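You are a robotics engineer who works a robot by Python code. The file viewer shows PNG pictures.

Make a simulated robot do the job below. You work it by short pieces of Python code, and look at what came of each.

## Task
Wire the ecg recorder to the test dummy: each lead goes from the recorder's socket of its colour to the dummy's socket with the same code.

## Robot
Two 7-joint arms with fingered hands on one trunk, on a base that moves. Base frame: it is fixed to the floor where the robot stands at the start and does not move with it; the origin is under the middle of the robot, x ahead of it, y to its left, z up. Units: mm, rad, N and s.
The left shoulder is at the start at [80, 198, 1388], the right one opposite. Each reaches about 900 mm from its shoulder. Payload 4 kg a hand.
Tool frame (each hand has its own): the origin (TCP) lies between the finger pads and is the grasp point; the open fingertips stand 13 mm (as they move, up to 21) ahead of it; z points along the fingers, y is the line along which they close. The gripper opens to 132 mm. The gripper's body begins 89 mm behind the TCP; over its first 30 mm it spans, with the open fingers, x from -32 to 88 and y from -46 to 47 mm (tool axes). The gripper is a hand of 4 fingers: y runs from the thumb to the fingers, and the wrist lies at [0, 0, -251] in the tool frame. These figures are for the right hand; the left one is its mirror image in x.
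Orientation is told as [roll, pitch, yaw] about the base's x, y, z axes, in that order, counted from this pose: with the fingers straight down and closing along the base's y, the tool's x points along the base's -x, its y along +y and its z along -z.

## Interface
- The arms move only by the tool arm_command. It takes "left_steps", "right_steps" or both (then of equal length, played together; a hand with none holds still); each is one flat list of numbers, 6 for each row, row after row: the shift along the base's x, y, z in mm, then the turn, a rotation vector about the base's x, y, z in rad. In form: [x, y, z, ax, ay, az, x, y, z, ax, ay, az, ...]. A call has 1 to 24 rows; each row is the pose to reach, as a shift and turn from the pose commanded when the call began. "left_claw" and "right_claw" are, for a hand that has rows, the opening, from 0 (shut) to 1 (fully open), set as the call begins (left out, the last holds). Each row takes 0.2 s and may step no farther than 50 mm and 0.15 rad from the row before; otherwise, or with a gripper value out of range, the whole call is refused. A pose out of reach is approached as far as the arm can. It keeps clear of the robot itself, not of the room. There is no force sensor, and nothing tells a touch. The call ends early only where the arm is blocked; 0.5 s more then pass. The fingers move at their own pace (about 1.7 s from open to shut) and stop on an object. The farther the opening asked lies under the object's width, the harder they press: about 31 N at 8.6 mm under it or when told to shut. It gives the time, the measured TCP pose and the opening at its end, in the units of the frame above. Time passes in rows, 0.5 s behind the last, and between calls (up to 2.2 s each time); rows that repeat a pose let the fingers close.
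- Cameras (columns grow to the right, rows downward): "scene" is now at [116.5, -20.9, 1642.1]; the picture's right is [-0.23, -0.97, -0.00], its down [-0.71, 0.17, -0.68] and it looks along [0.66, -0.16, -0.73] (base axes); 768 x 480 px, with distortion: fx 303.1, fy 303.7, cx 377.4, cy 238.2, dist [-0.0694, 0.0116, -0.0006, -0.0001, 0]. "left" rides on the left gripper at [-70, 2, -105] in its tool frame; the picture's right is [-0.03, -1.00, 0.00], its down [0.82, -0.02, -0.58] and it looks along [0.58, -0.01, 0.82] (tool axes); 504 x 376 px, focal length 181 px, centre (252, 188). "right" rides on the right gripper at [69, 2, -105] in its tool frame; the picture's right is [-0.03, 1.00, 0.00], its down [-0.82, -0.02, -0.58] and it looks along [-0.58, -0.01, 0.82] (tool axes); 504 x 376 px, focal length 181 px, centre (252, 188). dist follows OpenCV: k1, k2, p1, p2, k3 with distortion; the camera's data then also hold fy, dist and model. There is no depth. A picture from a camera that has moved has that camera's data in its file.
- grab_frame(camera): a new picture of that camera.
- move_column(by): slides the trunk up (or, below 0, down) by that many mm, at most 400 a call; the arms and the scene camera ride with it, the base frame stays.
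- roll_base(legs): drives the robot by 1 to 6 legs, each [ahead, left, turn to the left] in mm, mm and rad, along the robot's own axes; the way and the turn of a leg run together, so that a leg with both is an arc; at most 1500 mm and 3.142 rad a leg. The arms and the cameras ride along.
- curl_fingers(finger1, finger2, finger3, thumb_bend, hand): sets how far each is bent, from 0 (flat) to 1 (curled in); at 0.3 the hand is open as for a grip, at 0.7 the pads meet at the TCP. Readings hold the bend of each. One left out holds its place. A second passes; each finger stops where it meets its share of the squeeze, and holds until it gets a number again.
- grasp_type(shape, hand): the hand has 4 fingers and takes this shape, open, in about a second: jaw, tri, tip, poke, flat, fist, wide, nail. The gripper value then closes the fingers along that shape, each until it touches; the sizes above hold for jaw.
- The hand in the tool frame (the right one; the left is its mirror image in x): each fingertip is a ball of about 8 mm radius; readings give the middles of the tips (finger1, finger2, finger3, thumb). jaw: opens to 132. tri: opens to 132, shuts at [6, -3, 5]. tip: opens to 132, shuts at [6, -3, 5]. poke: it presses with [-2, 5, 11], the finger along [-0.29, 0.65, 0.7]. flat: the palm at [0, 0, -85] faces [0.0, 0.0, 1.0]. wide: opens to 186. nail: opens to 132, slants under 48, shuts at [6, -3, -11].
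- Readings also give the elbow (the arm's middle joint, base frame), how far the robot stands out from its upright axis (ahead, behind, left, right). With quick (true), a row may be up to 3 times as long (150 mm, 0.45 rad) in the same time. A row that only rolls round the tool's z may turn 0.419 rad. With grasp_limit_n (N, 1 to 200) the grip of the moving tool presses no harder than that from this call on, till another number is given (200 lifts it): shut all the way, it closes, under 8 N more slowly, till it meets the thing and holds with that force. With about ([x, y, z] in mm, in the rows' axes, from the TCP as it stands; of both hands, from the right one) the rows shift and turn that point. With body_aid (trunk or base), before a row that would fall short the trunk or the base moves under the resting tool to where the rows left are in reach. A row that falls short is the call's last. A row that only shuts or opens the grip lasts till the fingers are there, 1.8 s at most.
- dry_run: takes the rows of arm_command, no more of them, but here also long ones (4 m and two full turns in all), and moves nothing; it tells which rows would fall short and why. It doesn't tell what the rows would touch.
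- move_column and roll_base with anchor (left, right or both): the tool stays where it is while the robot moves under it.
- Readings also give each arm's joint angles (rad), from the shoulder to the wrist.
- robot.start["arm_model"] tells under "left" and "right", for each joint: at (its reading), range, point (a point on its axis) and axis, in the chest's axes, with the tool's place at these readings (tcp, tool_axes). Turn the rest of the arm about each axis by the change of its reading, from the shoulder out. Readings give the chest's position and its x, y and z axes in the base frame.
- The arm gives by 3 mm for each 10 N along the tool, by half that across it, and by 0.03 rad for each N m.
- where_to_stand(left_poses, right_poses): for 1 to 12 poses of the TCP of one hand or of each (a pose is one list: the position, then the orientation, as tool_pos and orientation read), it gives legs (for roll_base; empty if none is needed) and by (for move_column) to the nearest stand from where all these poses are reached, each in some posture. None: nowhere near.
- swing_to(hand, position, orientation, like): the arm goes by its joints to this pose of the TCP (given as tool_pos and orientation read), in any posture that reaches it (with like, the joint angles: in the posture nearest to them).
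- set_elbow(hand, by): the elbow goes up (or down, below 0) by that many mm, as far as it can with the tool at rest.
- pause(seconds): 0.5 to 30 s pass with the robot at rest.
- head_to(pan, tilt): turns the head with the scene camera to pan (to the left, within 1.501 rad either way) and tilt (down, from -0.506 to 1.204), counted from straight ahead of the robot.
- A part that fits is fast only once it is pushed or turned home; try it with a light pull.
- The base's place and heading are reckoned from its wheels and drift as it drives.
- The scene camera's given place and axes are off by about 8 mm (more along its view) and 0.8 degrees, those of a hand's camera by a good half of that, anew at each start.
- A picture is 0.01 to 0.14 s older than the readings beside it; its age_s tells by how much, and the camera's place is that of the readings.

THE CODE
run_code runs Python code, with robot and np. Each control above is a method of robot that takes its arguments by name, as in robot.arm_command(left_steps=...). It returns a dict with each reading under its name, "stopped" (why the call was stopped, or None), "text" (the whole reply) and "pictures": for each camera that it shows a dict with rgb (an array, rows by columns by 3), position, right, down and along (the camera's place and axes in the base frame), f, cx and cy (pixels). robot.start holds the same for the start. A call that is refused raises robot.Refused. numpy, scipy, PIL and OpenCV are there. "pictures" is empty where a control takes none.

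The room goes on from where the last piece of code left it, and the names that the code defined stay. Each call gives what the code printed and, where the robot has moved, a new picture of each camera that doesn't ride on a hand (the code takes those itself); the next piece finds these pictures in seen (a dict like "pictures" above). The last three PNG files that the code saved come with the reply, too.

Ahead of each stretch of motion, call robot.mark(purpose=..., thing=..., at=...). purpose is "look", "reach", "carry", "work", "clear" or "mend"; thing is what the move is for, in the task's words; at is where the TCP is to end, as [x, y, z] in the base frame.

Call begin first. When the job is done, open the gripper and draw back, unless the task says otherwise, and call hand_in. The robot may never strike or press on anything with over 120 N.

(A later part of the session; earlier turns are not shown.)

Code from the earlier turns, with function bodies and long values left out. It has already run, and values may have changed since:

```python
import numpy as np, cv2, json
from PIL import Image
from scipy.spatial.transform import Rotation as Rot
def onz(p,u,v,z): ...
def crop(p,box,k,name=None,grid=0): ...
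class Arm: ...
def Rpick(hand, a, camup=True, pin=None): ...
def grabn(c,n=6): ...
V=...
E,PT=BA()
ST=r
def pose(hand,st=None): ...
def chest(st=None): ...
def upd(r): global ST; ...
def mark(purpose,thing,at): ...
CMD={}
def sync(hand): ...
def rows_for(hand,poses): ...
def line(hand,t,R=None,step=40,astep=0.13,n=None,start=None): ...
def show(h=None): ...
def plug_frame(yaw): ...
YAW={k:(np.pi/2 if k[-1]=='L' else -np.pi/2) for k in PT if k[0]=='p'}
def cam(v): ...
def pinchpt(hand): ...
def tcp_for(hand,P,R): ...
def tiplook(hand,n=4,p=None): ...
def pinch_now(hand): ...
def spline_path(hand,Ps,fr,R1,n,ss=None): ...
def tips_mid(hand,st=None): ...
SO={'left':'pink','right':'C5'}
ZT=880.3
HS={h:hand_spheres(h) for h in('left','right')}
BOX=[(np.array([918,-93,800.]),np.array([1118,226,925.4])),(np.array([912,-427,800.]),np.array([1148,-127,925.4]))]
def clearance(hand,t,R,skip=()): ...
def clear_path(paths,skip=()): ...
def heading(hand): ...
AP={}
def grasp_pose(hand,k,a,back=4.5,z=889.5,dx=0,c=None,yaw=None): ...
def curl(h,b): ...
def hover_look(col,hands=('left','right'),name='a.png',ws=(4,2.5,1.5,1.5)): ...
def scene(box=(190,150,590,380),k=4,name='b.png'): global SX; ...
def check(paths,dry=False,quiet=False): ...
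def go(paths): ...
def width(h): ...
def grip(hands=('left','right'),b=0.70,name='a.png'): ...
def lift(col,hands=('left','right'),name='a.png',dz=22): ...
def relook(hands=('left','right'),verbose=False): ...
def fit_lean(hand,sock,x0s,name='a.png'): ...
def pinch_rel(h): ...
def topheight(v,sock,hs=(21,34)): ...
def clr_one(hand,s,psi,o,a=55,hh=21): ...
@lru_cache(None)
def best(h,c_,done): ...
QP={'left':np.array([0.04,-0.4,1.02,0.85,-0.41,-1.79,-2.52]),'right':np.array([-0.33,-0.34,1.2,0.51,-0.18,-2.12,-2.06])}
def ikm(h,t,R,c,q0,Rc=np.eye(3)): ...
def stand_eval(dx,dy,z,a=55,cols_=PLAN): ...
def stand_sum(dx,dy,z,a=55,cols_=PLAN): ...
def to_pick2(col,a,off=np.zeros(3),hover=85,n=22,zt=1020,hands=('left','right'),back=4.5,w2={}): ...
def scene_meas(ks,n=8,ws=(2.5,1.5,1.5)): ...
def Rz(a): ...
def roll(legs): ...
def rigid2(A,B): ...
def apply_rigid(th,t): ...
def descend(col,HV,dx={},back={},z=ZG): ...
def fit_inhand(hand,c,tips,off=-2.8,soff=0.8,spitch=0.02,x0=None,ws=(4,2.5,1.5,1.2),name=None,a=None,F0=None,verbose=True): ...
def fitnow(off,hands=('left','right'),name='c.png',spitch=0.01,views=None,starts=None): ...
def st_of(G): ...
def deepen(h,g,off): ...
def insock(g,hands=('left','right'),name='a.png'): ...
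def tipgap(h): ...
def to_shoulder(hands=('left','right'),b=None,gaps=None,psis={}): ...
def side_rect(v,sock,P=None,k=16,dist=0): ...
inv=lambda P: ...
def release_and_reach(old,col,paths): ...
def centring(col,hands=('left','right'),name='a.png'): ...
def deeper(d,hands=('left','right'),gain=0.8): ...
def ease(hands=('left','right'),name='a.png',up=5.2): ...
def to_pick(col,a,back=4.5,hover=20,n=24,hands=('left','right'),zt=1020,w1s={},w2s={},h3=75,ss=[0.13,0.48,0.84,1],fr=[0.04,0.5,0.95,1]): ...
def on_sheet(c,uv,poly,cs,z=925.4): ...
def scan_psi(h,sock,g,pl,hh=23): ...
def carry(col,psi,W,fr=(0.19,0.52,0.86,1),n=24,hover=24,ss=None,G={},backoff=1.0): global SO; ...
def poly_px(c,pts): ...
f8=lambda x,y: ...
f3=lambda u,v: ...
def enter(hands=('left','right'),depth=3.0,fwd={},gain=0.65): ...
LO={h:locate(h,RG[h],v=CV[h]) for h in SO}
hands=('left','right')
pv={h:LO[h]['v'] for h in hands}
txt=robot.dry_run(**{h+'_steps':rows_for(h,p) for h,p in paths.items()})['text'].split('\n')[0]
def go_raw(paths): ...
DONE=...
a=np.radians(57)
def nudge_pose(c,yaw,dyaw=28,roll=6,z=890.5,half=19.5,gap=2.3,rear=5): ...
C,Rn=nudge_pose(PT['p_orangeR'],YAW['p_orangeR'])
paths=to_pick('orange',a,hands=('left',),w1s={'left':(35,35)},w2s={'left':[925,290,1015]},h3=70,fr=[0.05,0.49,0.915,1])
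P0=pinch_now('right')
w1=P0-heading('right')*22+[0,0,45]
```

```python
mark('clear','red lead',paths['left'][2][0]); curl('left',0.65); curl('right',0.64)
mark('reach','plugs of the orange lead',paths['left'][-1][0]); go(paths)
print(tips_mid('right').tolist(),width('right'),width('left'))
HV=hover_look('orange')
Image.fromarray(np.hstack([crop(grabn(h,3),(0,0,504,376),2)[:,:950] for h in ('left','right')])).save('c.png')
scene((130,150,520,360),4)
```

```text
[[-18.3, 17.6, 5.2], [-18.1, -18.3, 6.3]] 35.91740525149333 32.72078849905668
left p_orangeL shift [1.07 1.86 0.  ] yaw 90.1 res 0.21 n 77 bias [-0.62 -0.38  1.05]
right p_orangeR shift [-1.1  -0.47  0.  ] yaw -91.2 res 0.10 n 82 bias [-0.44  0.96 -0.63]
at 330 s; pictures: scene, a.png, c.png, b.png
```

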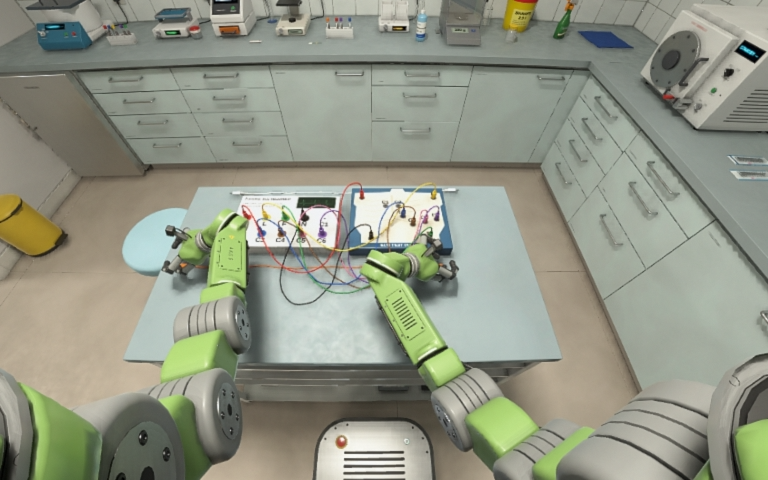

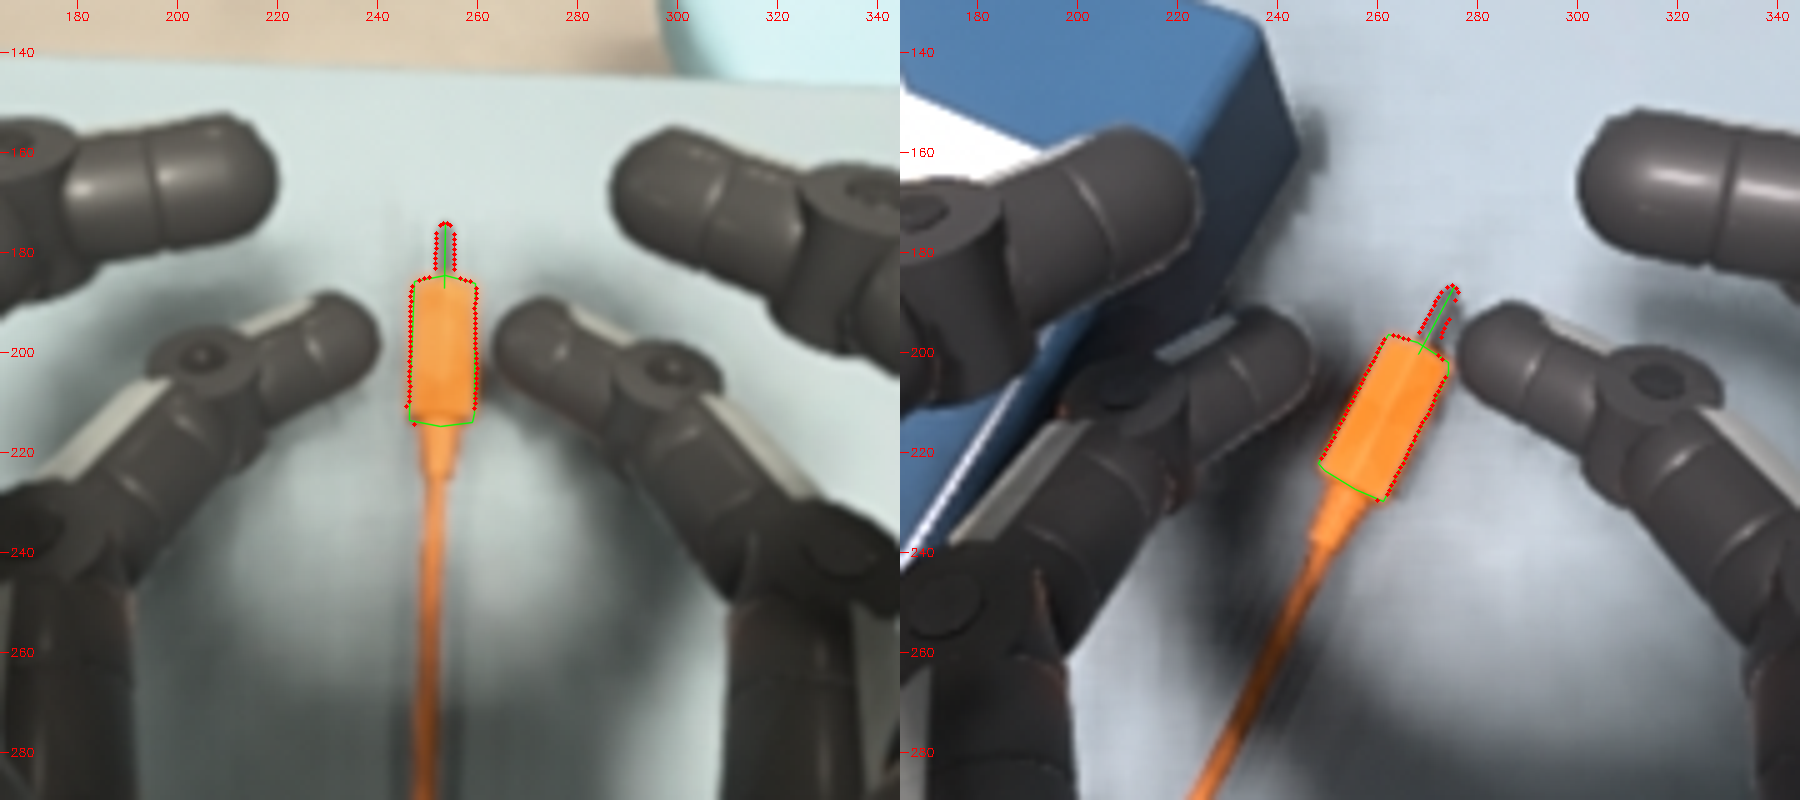

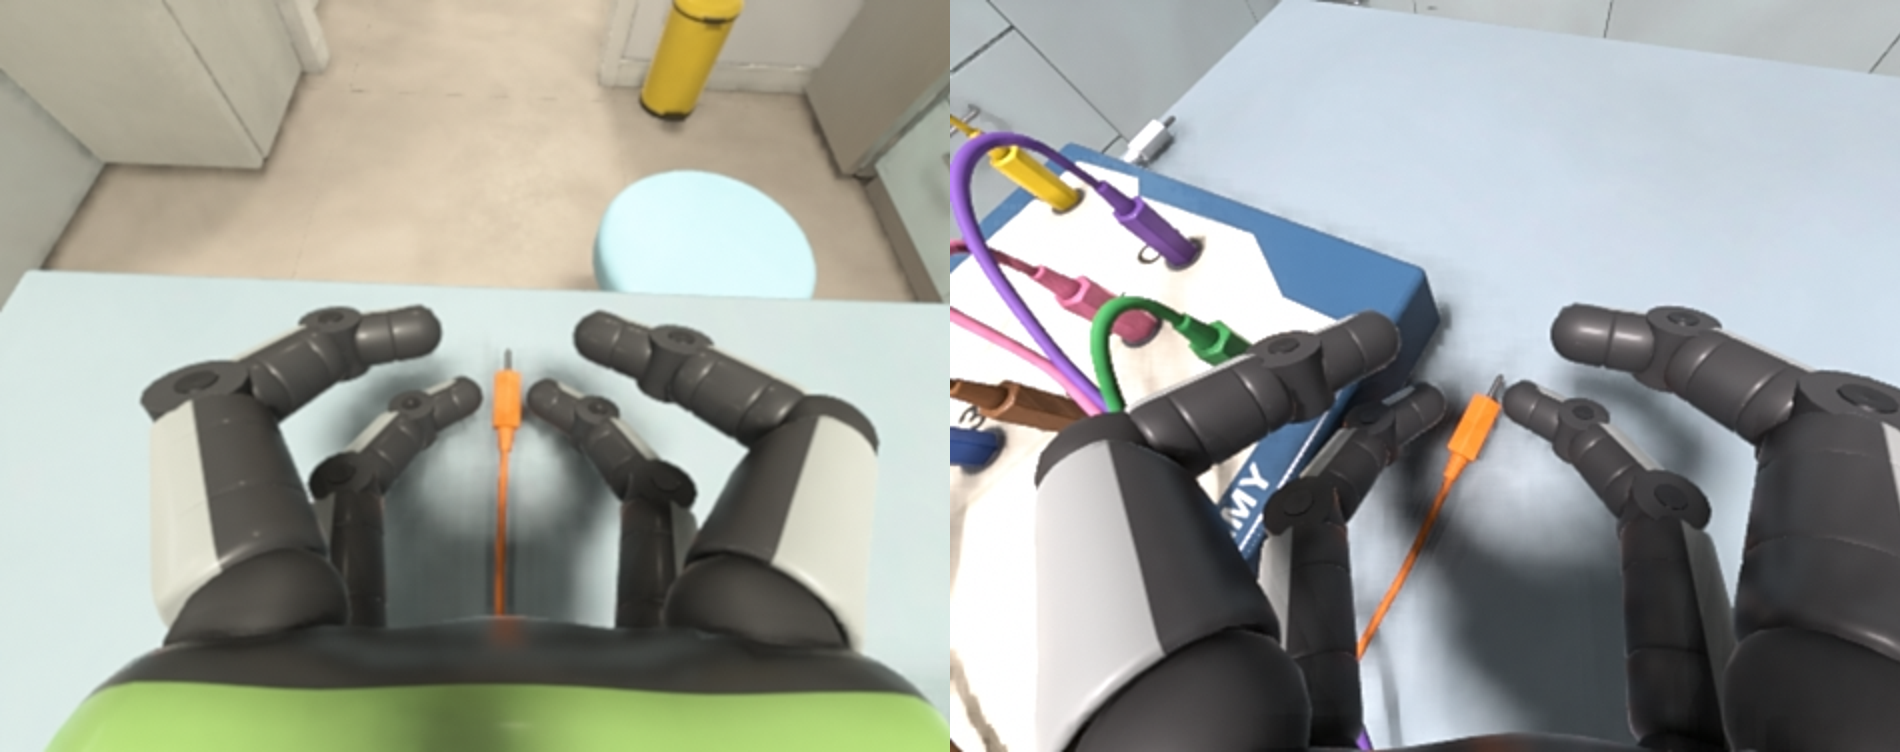

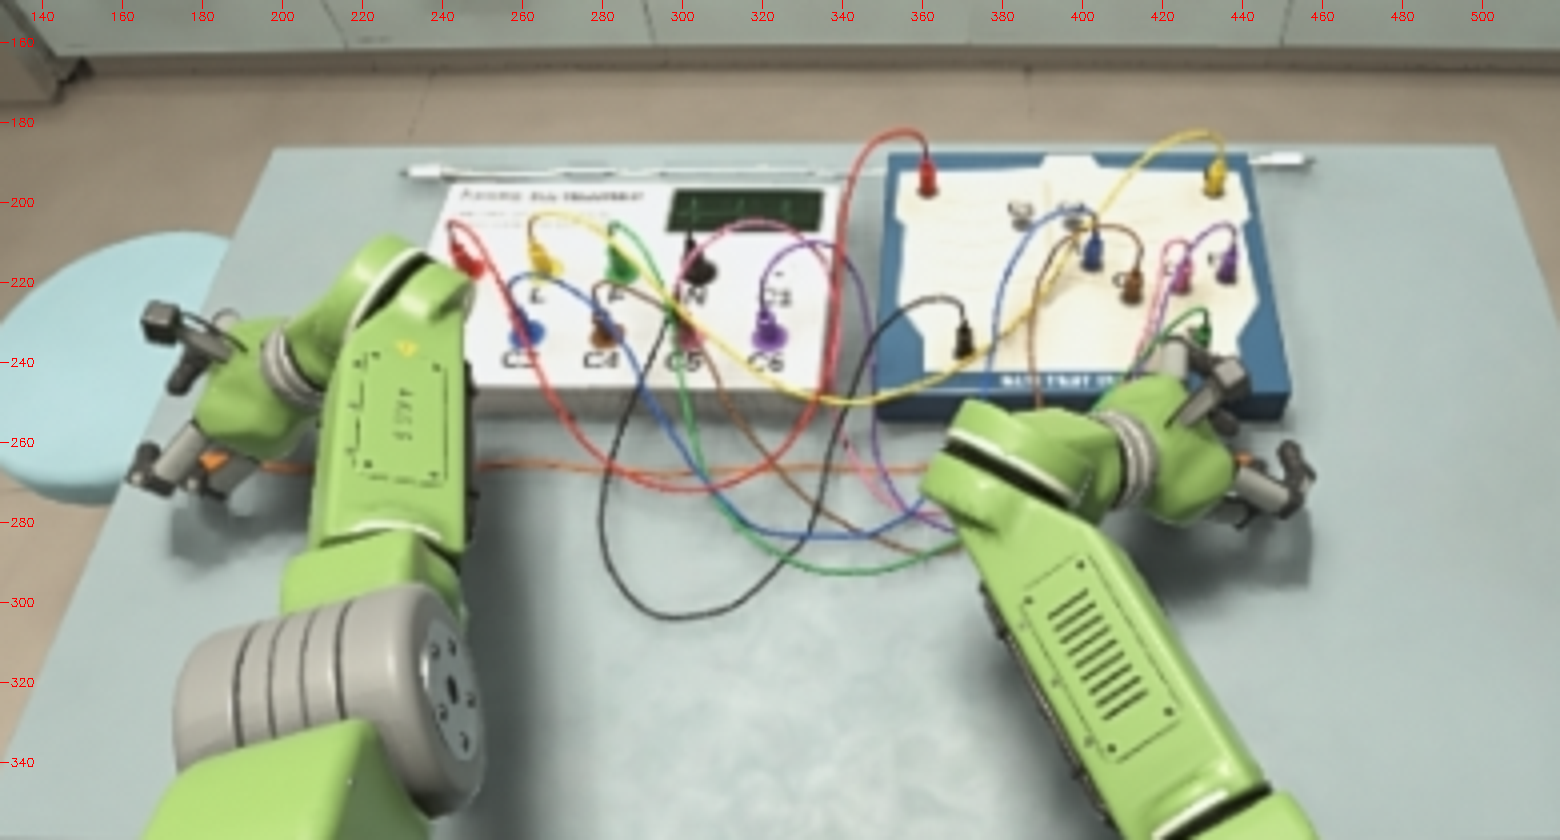

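```python
cR=cam([k for k in V if k[0]=='R'][-1]); print('wall foot',onz(cR,245,160,ZT),onz(cR,231,187,ZT))
c,yaw,bias=HV['right']; n_=np.cross([0,0,1.],plug_frame(yaw)[:,0]); pr=[]
def npose(shift,dyaw,roll,z,gap):
    C,R=nudge_pose(c-n_*shift,yaw,dyaw,roll,z,half=18,gap=gap,rear=5); return tcp_for('right',C,R)-bias*[1,1,0.3],R
pr=[npose(0,28,6,901,2.0),npose(0,28,6,897,2.0),npose(0,28,6,893.5,2.0),npose(0,28,6,890.7,2.0)]
for s in np.arange(1,9)/8:
    u=max(0,(s-0.2)/0.8); pr.append(npose(-2+30*s,28*(1-u),6*(1-u),890.7-1.0*u,0))
c_,yaw_,bias_=HV['left']; P,R=grasp_pose('left',None,AP['left'],5,888.9,-0.3,c_,yaw_); t=tcp_for('left',P,R)-bias_*[1,1,0.3]
a_=line('left',t+[0,0,11],R,n=4); pl=a_+line('left',t,R,n=8,start=a_[-1])
print([round(float(clearance('right',t,R)['box']),1) for t,R in pr]); print(check({'left':pl,'right':pr}))
if min(clearance('right',t,R)['box'] for t,R in pr)>3:
    mark('reach','plugs of the orange lead',pl[-1][0]); go({'left':pl,'right':pr})
    print('down',{h:(pose(h)[0]-CMD[h][0]).round(1).tolist() for h in HV})
    Image.fromarray(np.hstack([crop(grabn(h,4),(165,130,345,290),5,None,20) for h in ('left','right')])).save('a.png')
```

```text
wall foot [ 914.4  -427.87  880.3 ] [ 912.95 -396.53  880.3 ]
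[5.1, 5.1, 5.1, 5.1, 8.9, 12.0, 14.2, 14.0, 13.8, 13.8, 13.8, 14.0]
left 12 step 3 0.000 ik 0.3 min [ 0.3   0.4   0.32  0.49 -0.66 -1.44 -2.71] max [ 0.3   0.47  0.41  0.56 -0.62 -1.39 -2.66] end [ 0.3   0.47  0.32  0.49 -0.66 -1.39 -2.66] | trunk margin 110 row 1
right 12 step 11 0.078 ik 0.1 min [-0.48  0.02  0.26  0.61 -0.46 -2.28 -2.48] max [-0.45  0.47  0.43  1.09 -0.05 -1.76 -1.84] end [-0.46  0.47  0.26  0.61 -0.05 -2.28 -1.84] | trunk margin 63 row 10
True
down {'left': [0.3, -0.5, 1.3], 'right': [1.2, 2.4, 0.5]}
at 334 s; pictures: scene, a.png
```

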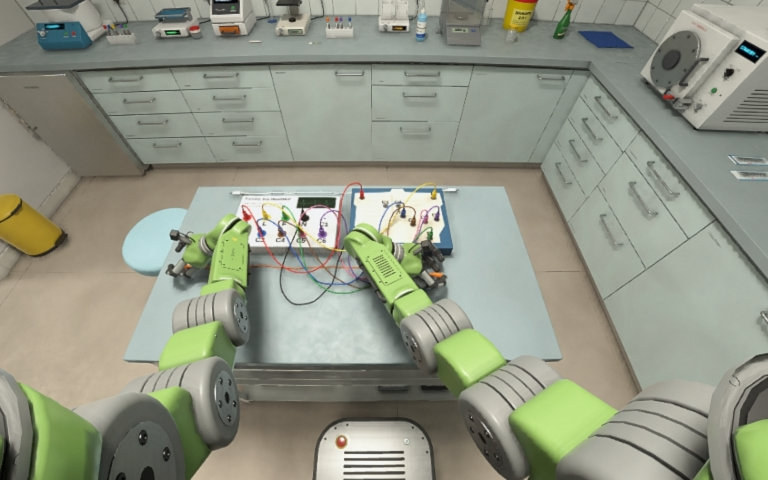

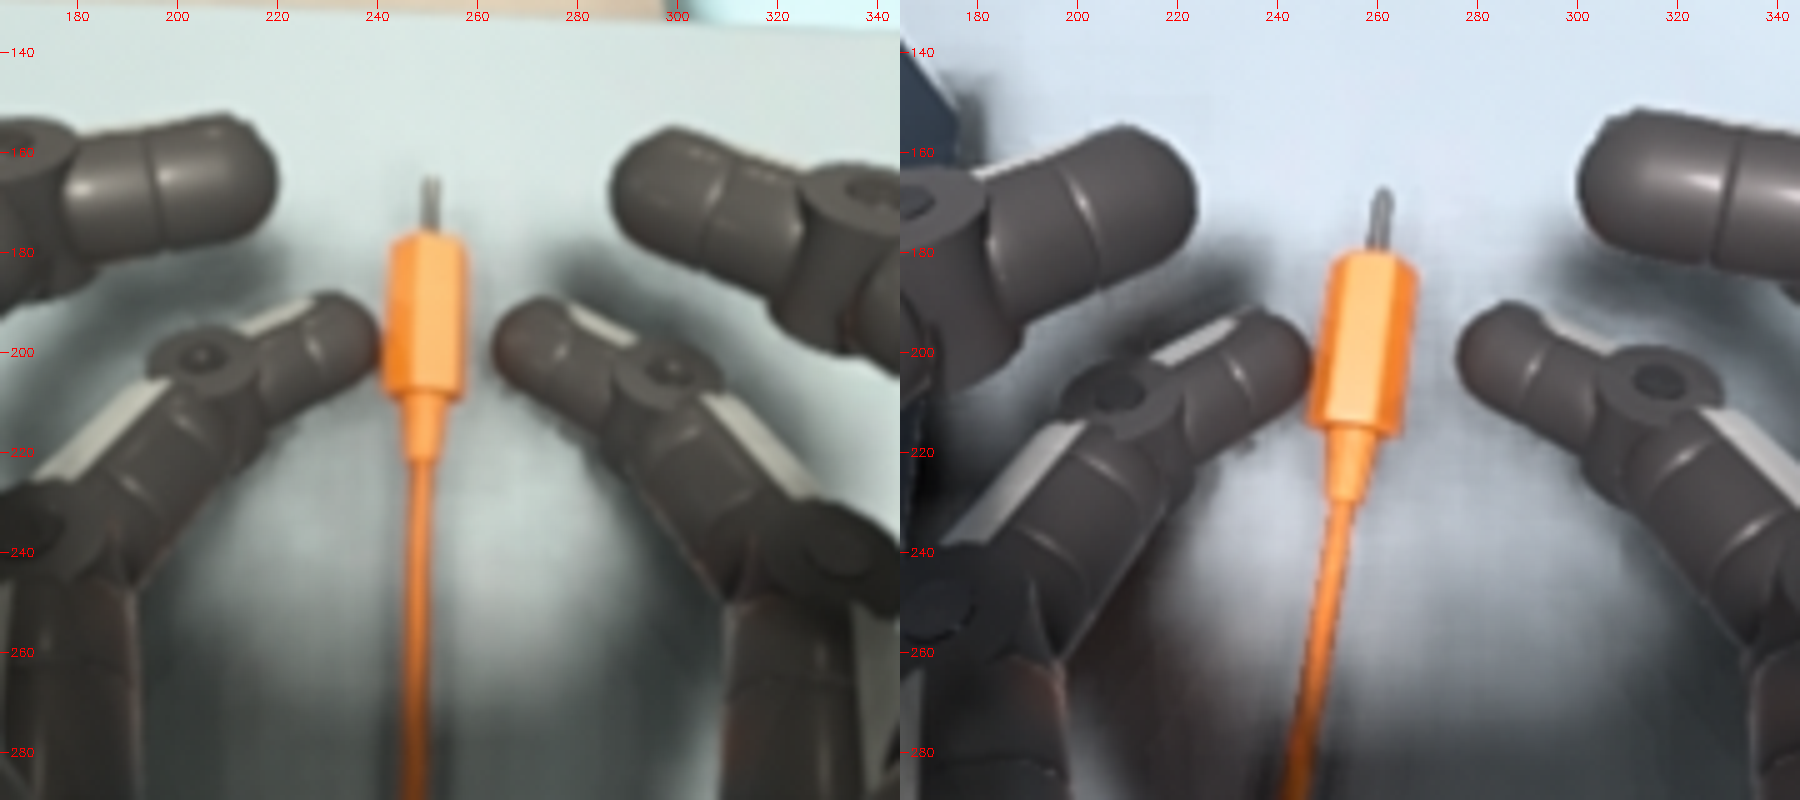

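```python
ims=[];GC={}
for h,sd,yw in (('left',0,0),('right',0,0)):
    c=tiplook(h); best=None
    for s_ in (-3,-1,1,3):
        for y_ in (-0.12,0,0.12):
            for r_ in (0,0.5):
                try: g=fit_inhand(h,c,tips_mid(h),off=-3.3,soff=0.2,spitch=0.01,a=AP[h],x0=np.array([4,s_,-3.3,0,y_,r_]),verbose=False)
                except Exception: continue
                if best is None or g['score']>best['score']: best=g
    g=GC[h]=best; P=g['c']-g['F'][:,0]*g['x'][0]; print(h,g['x'][:3],np.degrees(g['x'][3:]),'y in tool',P[1],g['score']); ims.append(g['im'])
    t,R=CMD[h]; print(' world',t+R@g['c'],np.degrees(np.arctan2(*(R@g['F'][:,0])[[1,0]])),'hand yaw',np.degrees(np.arctan2(R[1,2],R[0,2])),'pinch',pinch_now(h),pose(h)[0]+pose(h)[1]@pinchpt(h))
Image.fromarray(np.hstack(ims)).save('a.png')
```

```text
left [ 5.1   2.35 -3.27] [ 0.12 -0.39 37.99] y in tool 1.5030283083410796 90.15415437653256
 world [878.44 359.62 885.2 ] 89.7219178335392 hand yaw 90.11231184473432 pinch [879.92 354.71 888.59] [880.18 354.22 889.88]
right [ 2.84  3.28 -3.18] [ 0.15 -8.27 31.32] y in tool -2.9940997283124715 88.97845482430843
 world [ 845.14 -384.48  887.07] -99.46313796429824 hand yaw -91.19775105463752 pinch [ 842.62 -381.27  889.89] [ 843.85 -378.85  890.38]
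at 334 s; pictures: a.png
```

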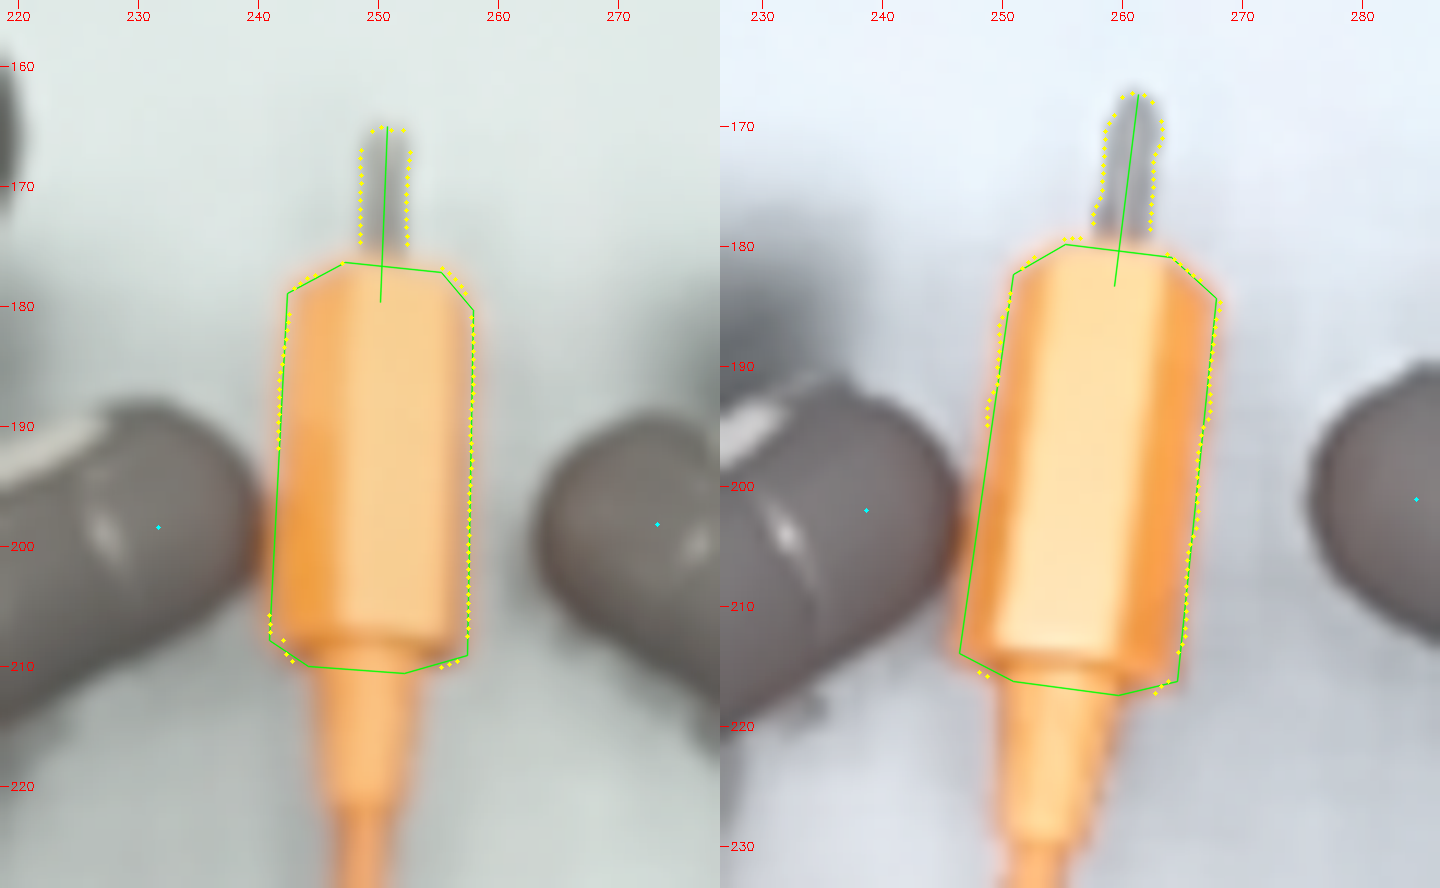

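```python
paths={}
t,R=CMD['left']; paths['left']=line('left',t+R[:,1]*1.4+[0,0,-0.3],n=2)
t,R=CMD['right']; g=GC['right']; cw=t+R@g['c']; P,R2=grasp_pose('right',None,AP['right'],4.8,888.9,0,cw,np.radians(-97.0)); paths['right']=line('right',tcp_for('right',P,R2),R2,n=2)
clear_path(paths); go(paths)
def centring2(hands=('left','right'),name='a.png'):
    ims=[]
    for h in hands:
        c=tiplook(h); best=None
        for s_ in (-2,0,2):
            for y_ in (-0.08,0,0.08):
                for r_ in (0,0.5):
                    try: g=fit_inhand(h,c,tips_mid(h),off=-3.3,soff=0.2,spitch=0.01,a=AP[h],x0=np.array([4,s_,-3.3,0,y_,r_]),verbose=False)
                    except Exception: continue
                    if best is None or g['score']>best['score']: best=g
        g=GC[h]=best; P=g['c']-g['F'][:,0]*g['x'][0]; print(h,g['x'][:3],np.degrees(g['x'][3:]),'y in tool %.2f'%P[1],'pinch',pose(h)[0]+pose(h)[1]@pinchpt(h)); ims.append(g['im'])
    Image.fromarray(np.hstack(ims)).save(name)
centring2()
```

```text
left {'table': '-0@1', 'box': '23@0', 'plugs': '70@0'}
right {'table': '1@1', 'box': '7@1', 'plugs': '19@1'}
hands apart 216
left [ 5.72 -1.45 -3.33] [ 0.64 -0.64  7.58] y in tool -1.45 pinch [880.18 354.58 890.3 ]
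right [ 5.82  2.5  -3.37] [ 0.66 -3.15  9.69] y in tool -2.49 pinch [ 847.15 -378.89  888.26]
at 335 s; pictures: scene, a.png
```

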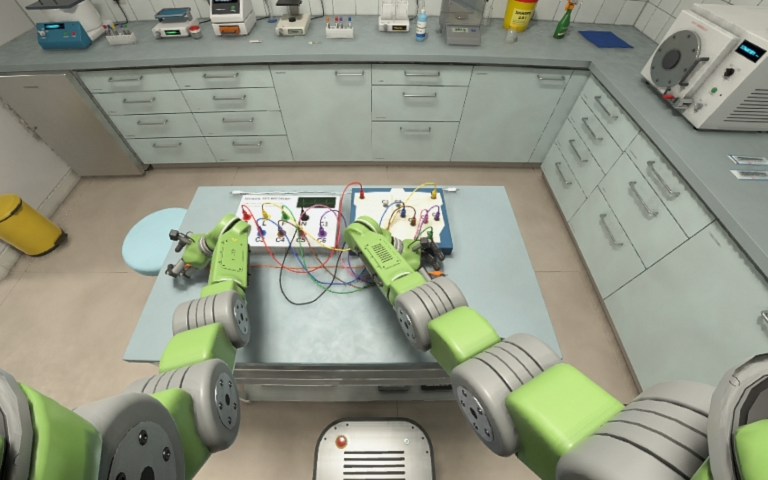

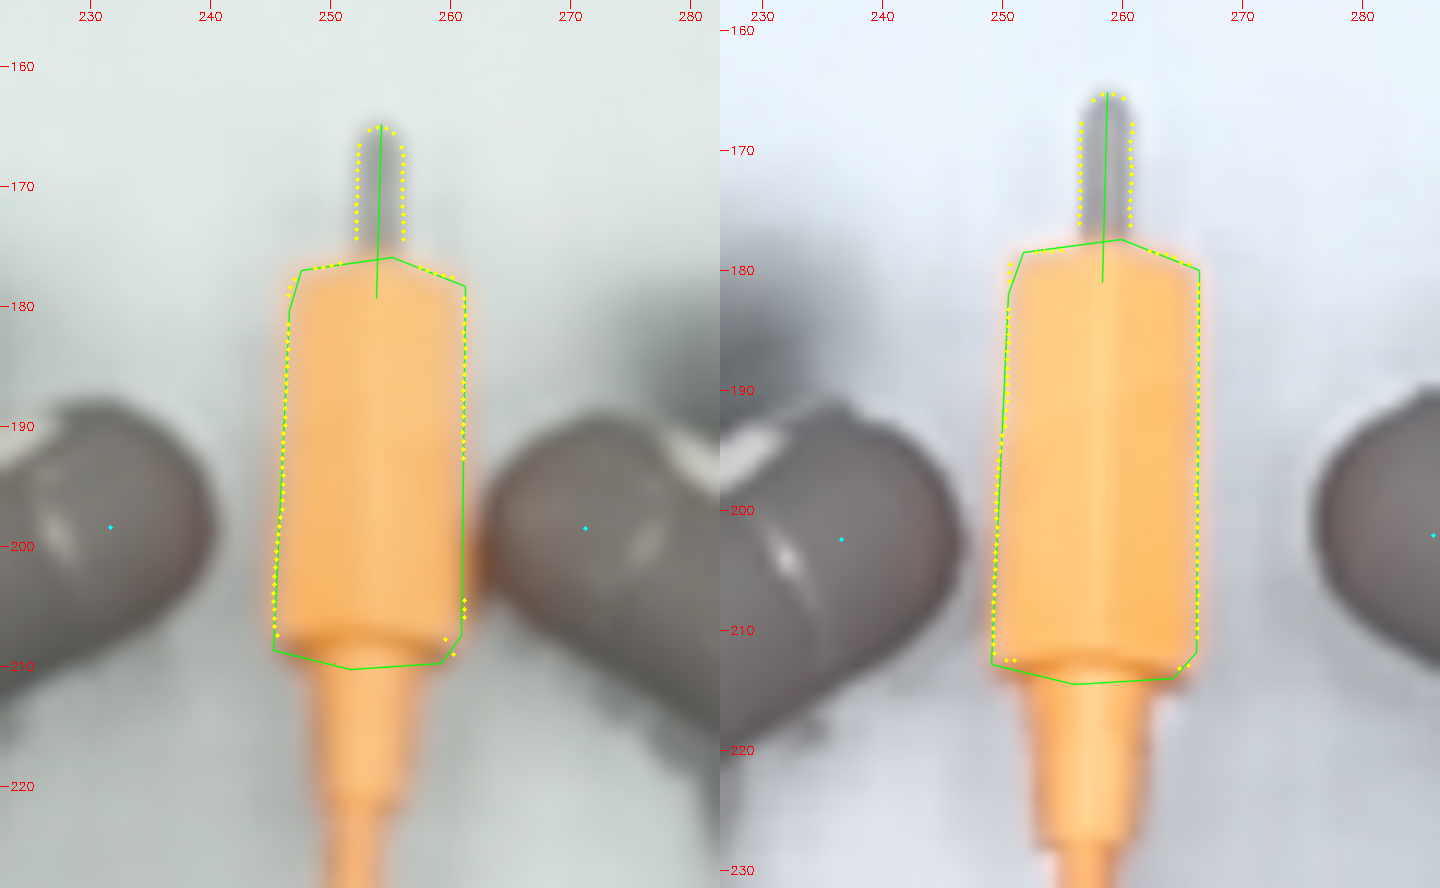

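```python
paths={}
t,R=CMD['left']; paths['left']=line('left',t-R[:,1]*1.2,n=1)
t,R=CMD['right']; paths['right']=line('right',t-R[:,1]*2.2+[0,0,0.2],n=1)
clear_path(paths); go(paths)
centring2()
if all(abs((GC[h]['c']-GC[h]['F'][:,0]*GC[h]['x'][0])[1])<1.3 for h in GC):
    grip(name='b.png'); GST=ST
```

```text
left {'table': '-0@0', 'box': '23@0', 'plugs': '69@0'}
right {'table': '1@0', 'box': '5@0', 'plugs': '17@0'}
hands apart 217
left [ 5.19 -1.86 -3.29] [ 0.35 -0.32 49.33] y in tool -1.86 pinch [879.24 354.33 889.47]
right [ 5.06  1.13 -3.34] [ 0.42 -3.37 10.6 ] y in tool -1.08 pinch [ 849.55 -377.79  890.37]
at 336 s; pictures: scene, a.png
```

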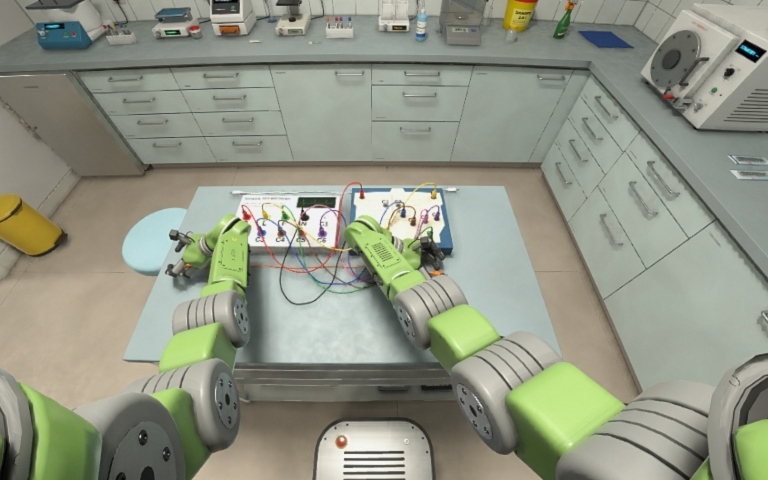

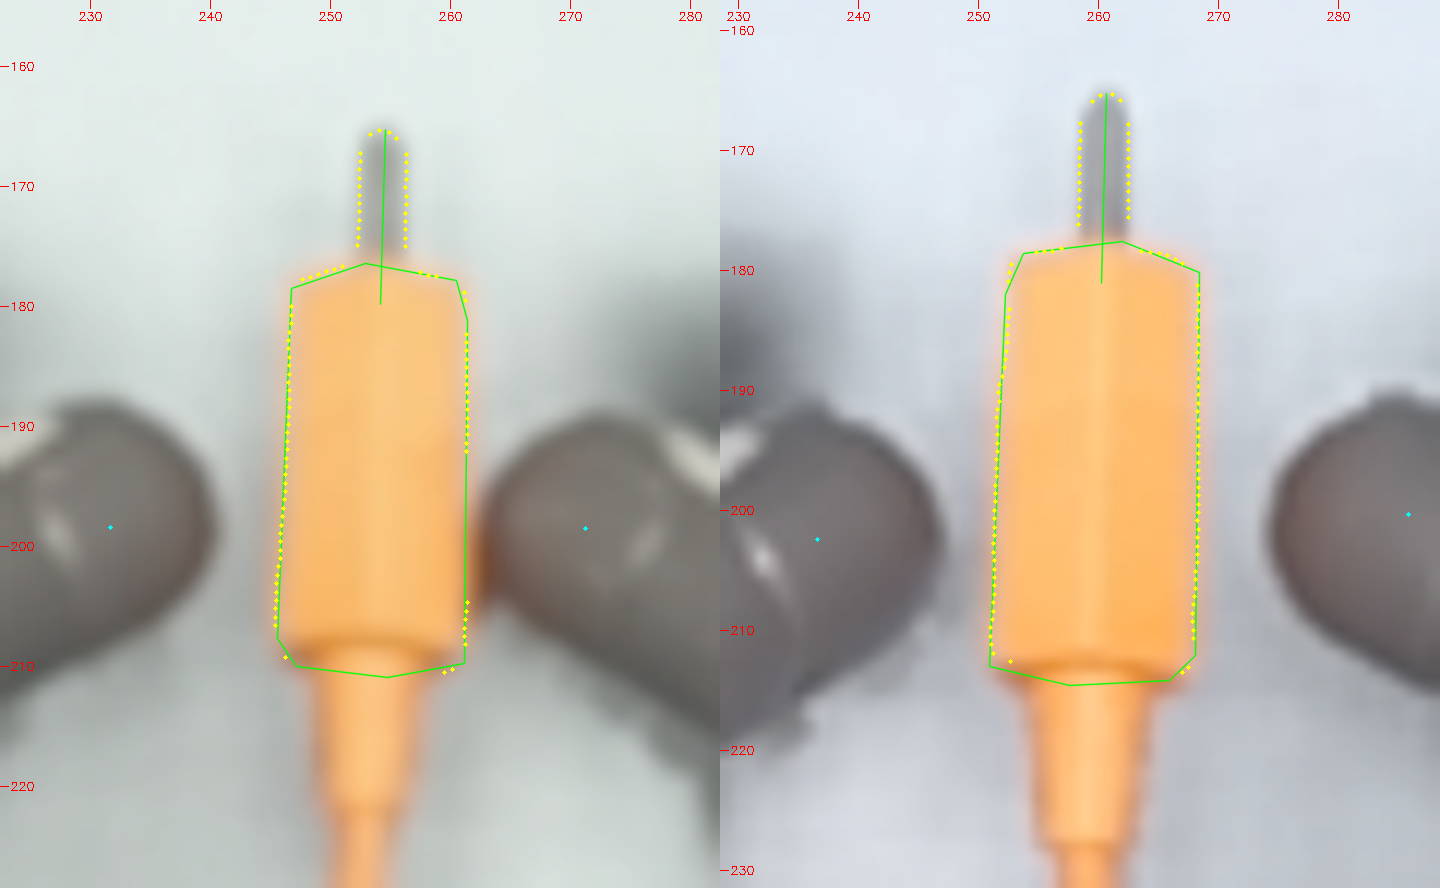

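```python
grip(name='b.png'); GST=ST
if all(21.5<width(h)<26.5 for h in CMD):
    lift('orange')
    G=fitnow({'left':-3.6,'right':-3.3})
    scan_psi('left','orange',G['left'],range(-40,1,10)); scan_psi('right','C2',G['right'],range(-30,41,10))
```

```text
left width 23.2 [[18.7, 12.6, 7.4], [17.9, -10.6, 7.1]] err [ 0.03 -0.39  3.9 ]
right width 32.9 [[-18.5, 16.1, 8.3], [-17.8, -16.8, 7.6]] err [1.7  1.34 1.08]
at 338 s; pictures: scene, b.png
```

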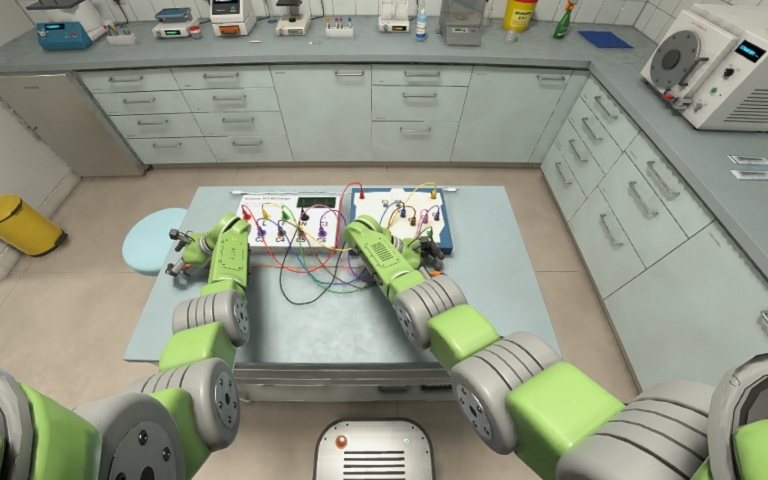

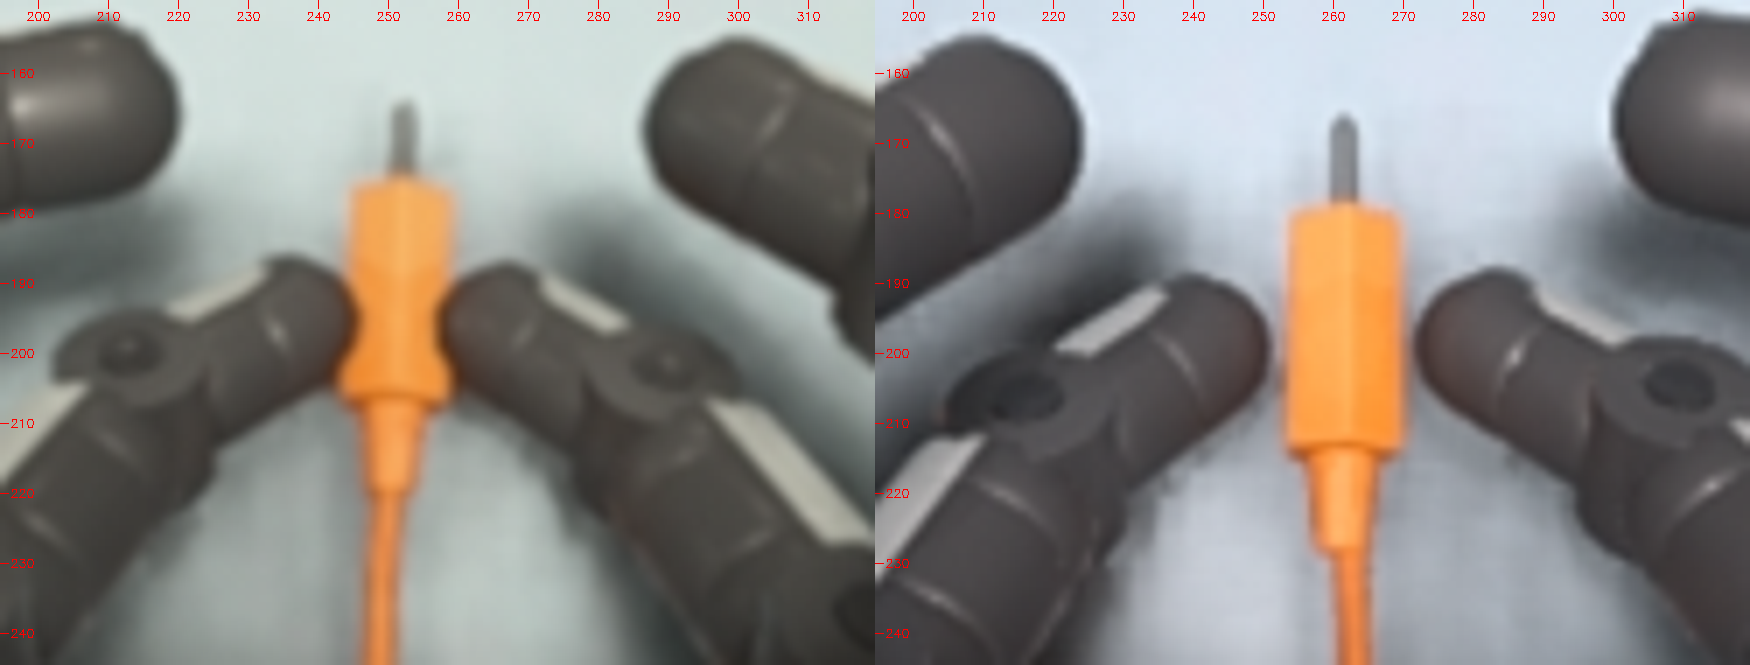

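```python
mark('reach','plug of the orange lead',CMD['right'][0]+[0,0,1.0])
go({'right':line('right',CMD['right'][0]+[0,0,1.0],n=1)}); print(width('right'),tips_mid('right').tolist())
if width('right')>26.5: curl('right',0.70)
print(width('right'),tips_mid('right').tolist(),pose('right')[0]-CMD['right'][0],ST['right_bend'])
Image.fromarray(np.hstack([crop(tiplook(h),(195,150,320,245),7,None,10) for h in CMD])).save('a.png')
```

```text
33.40972912191896 [[-18.4, 17.0, 7.8], [-17.6, -16.4, 7.7]]
24.716593616435095 [[-18.1, 12.9, 7.2], [-19.0, -11.8, 7.1]] [1.55 1.1  0.38] [0.62, 0.66, 0.67, 0.44]
at 340 s; pictures: scene, a.png
```

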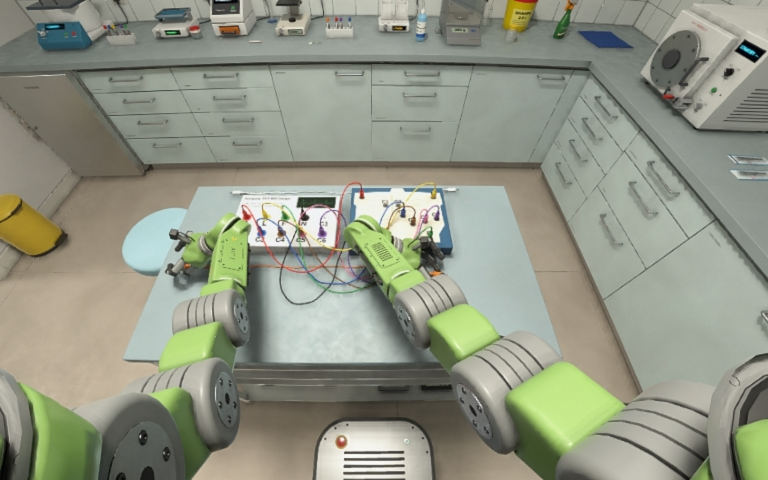

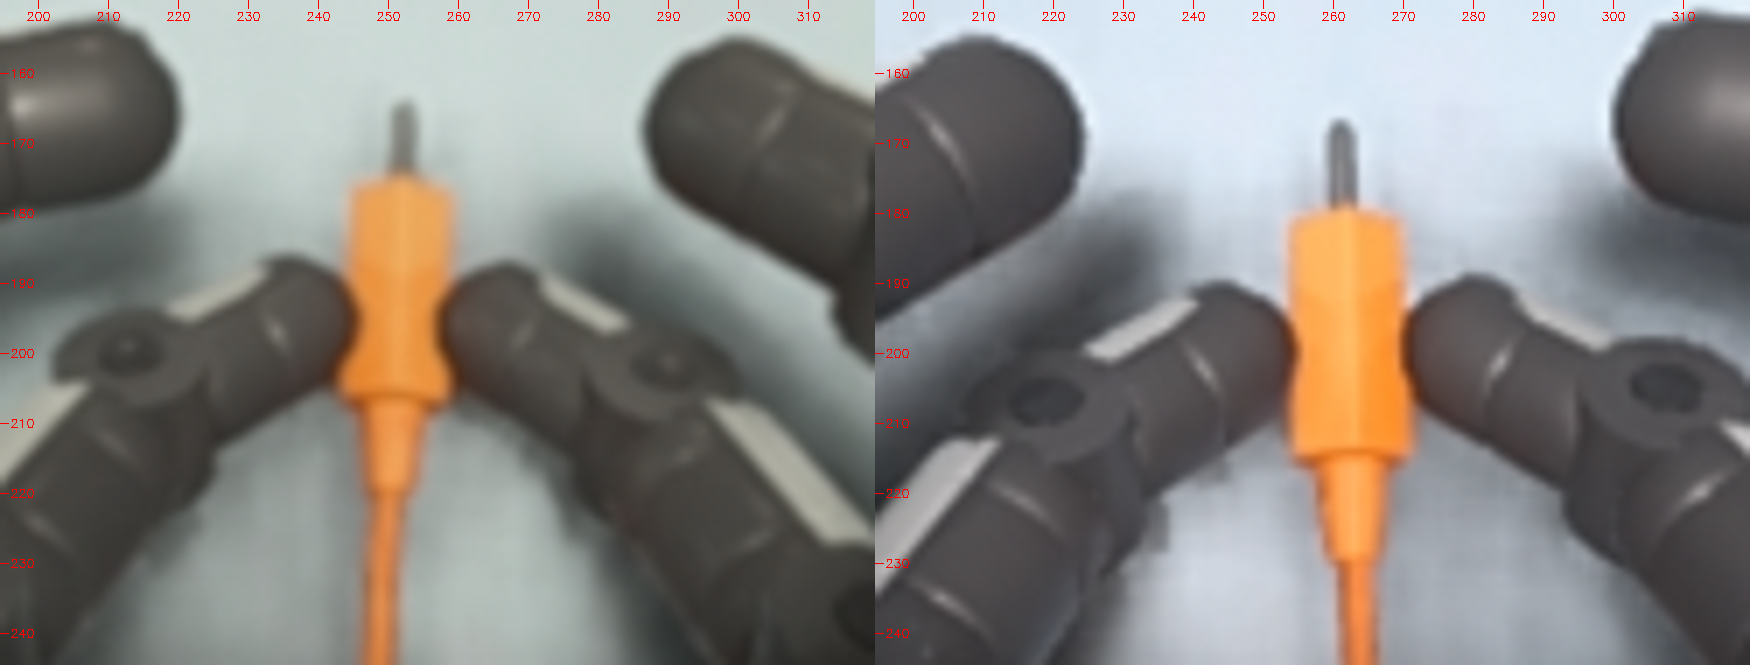

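```python
GST=ST
lift('orange')
G=fitnow({'left':-3.7,'right':-3.0})
print(ST['right_bend'])
scan_psi('left','orange',G['left'],range(-40,1,10)); scan_psi('right','C2',G['right'],range(-30,41,10))
```

```text
left width 23.2 [[18.7, 12.6, 7.4], [17.9, -10.6, 7.1]]
right width 24.7 [[-18.1, 12.9, 7.2], [-19.0, -11.8, 7.1]]
left [ 5.15 -0.66 -3.72] [ 0.52 -1.26  6.96] tip [ 4.46 -0.35 35.92] px [252.63 164.35] score 53
right [ 3.11 -0.5  -3.02] [ 0.18  2.01 43.27] tip [-5.05  0.02 33.67] px [259.74 166.61] score 68
[0.62, 0.66, 0.67, 0.44]
left -40 box 12.2 plugs 37.3 ik 0 J4 0.36 margin 123
left -30 box 12.3 plugs 33.1 ik 0 J4 0.45 margin 100
left -20 box 11.9 plugs 28.3 ik 0 J4 0.53 margin 81
left -10 box 11.4 plugs 23.0 ik 0 J4 0.61 margin 66
left 0 box 11.4 plugs 18.5 ik 0 J4 0.66 margin 55
right -30 box 8.6 plugs -1.1 ik 0 J4 0.18 margin 75
right -20 box 8.6 plugs -5.8 ik 0 J4 0.26 margin 76
right -10 box 8.6 plugs -3.8 ik 0 J4 0.31 margin 77
right 0 box 8.6 plugs 2.5 ik 0 J4 0.34 margin 78
right 10 box 8.6 plugs 9.9 ik 0 J4 0.35 margin 81
right 20 box 8.6 plugs 9.0 ik 0 J4 0.34 margin 86
right 30 box 8.6 plugs 1.5 ik 0 J4 0.30 margin 93
right 40 box 8.6 plugs -5.1 ik 0 J4 0.25 margin 104
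at 341 s; pictures: scene, a.png, c.png
```

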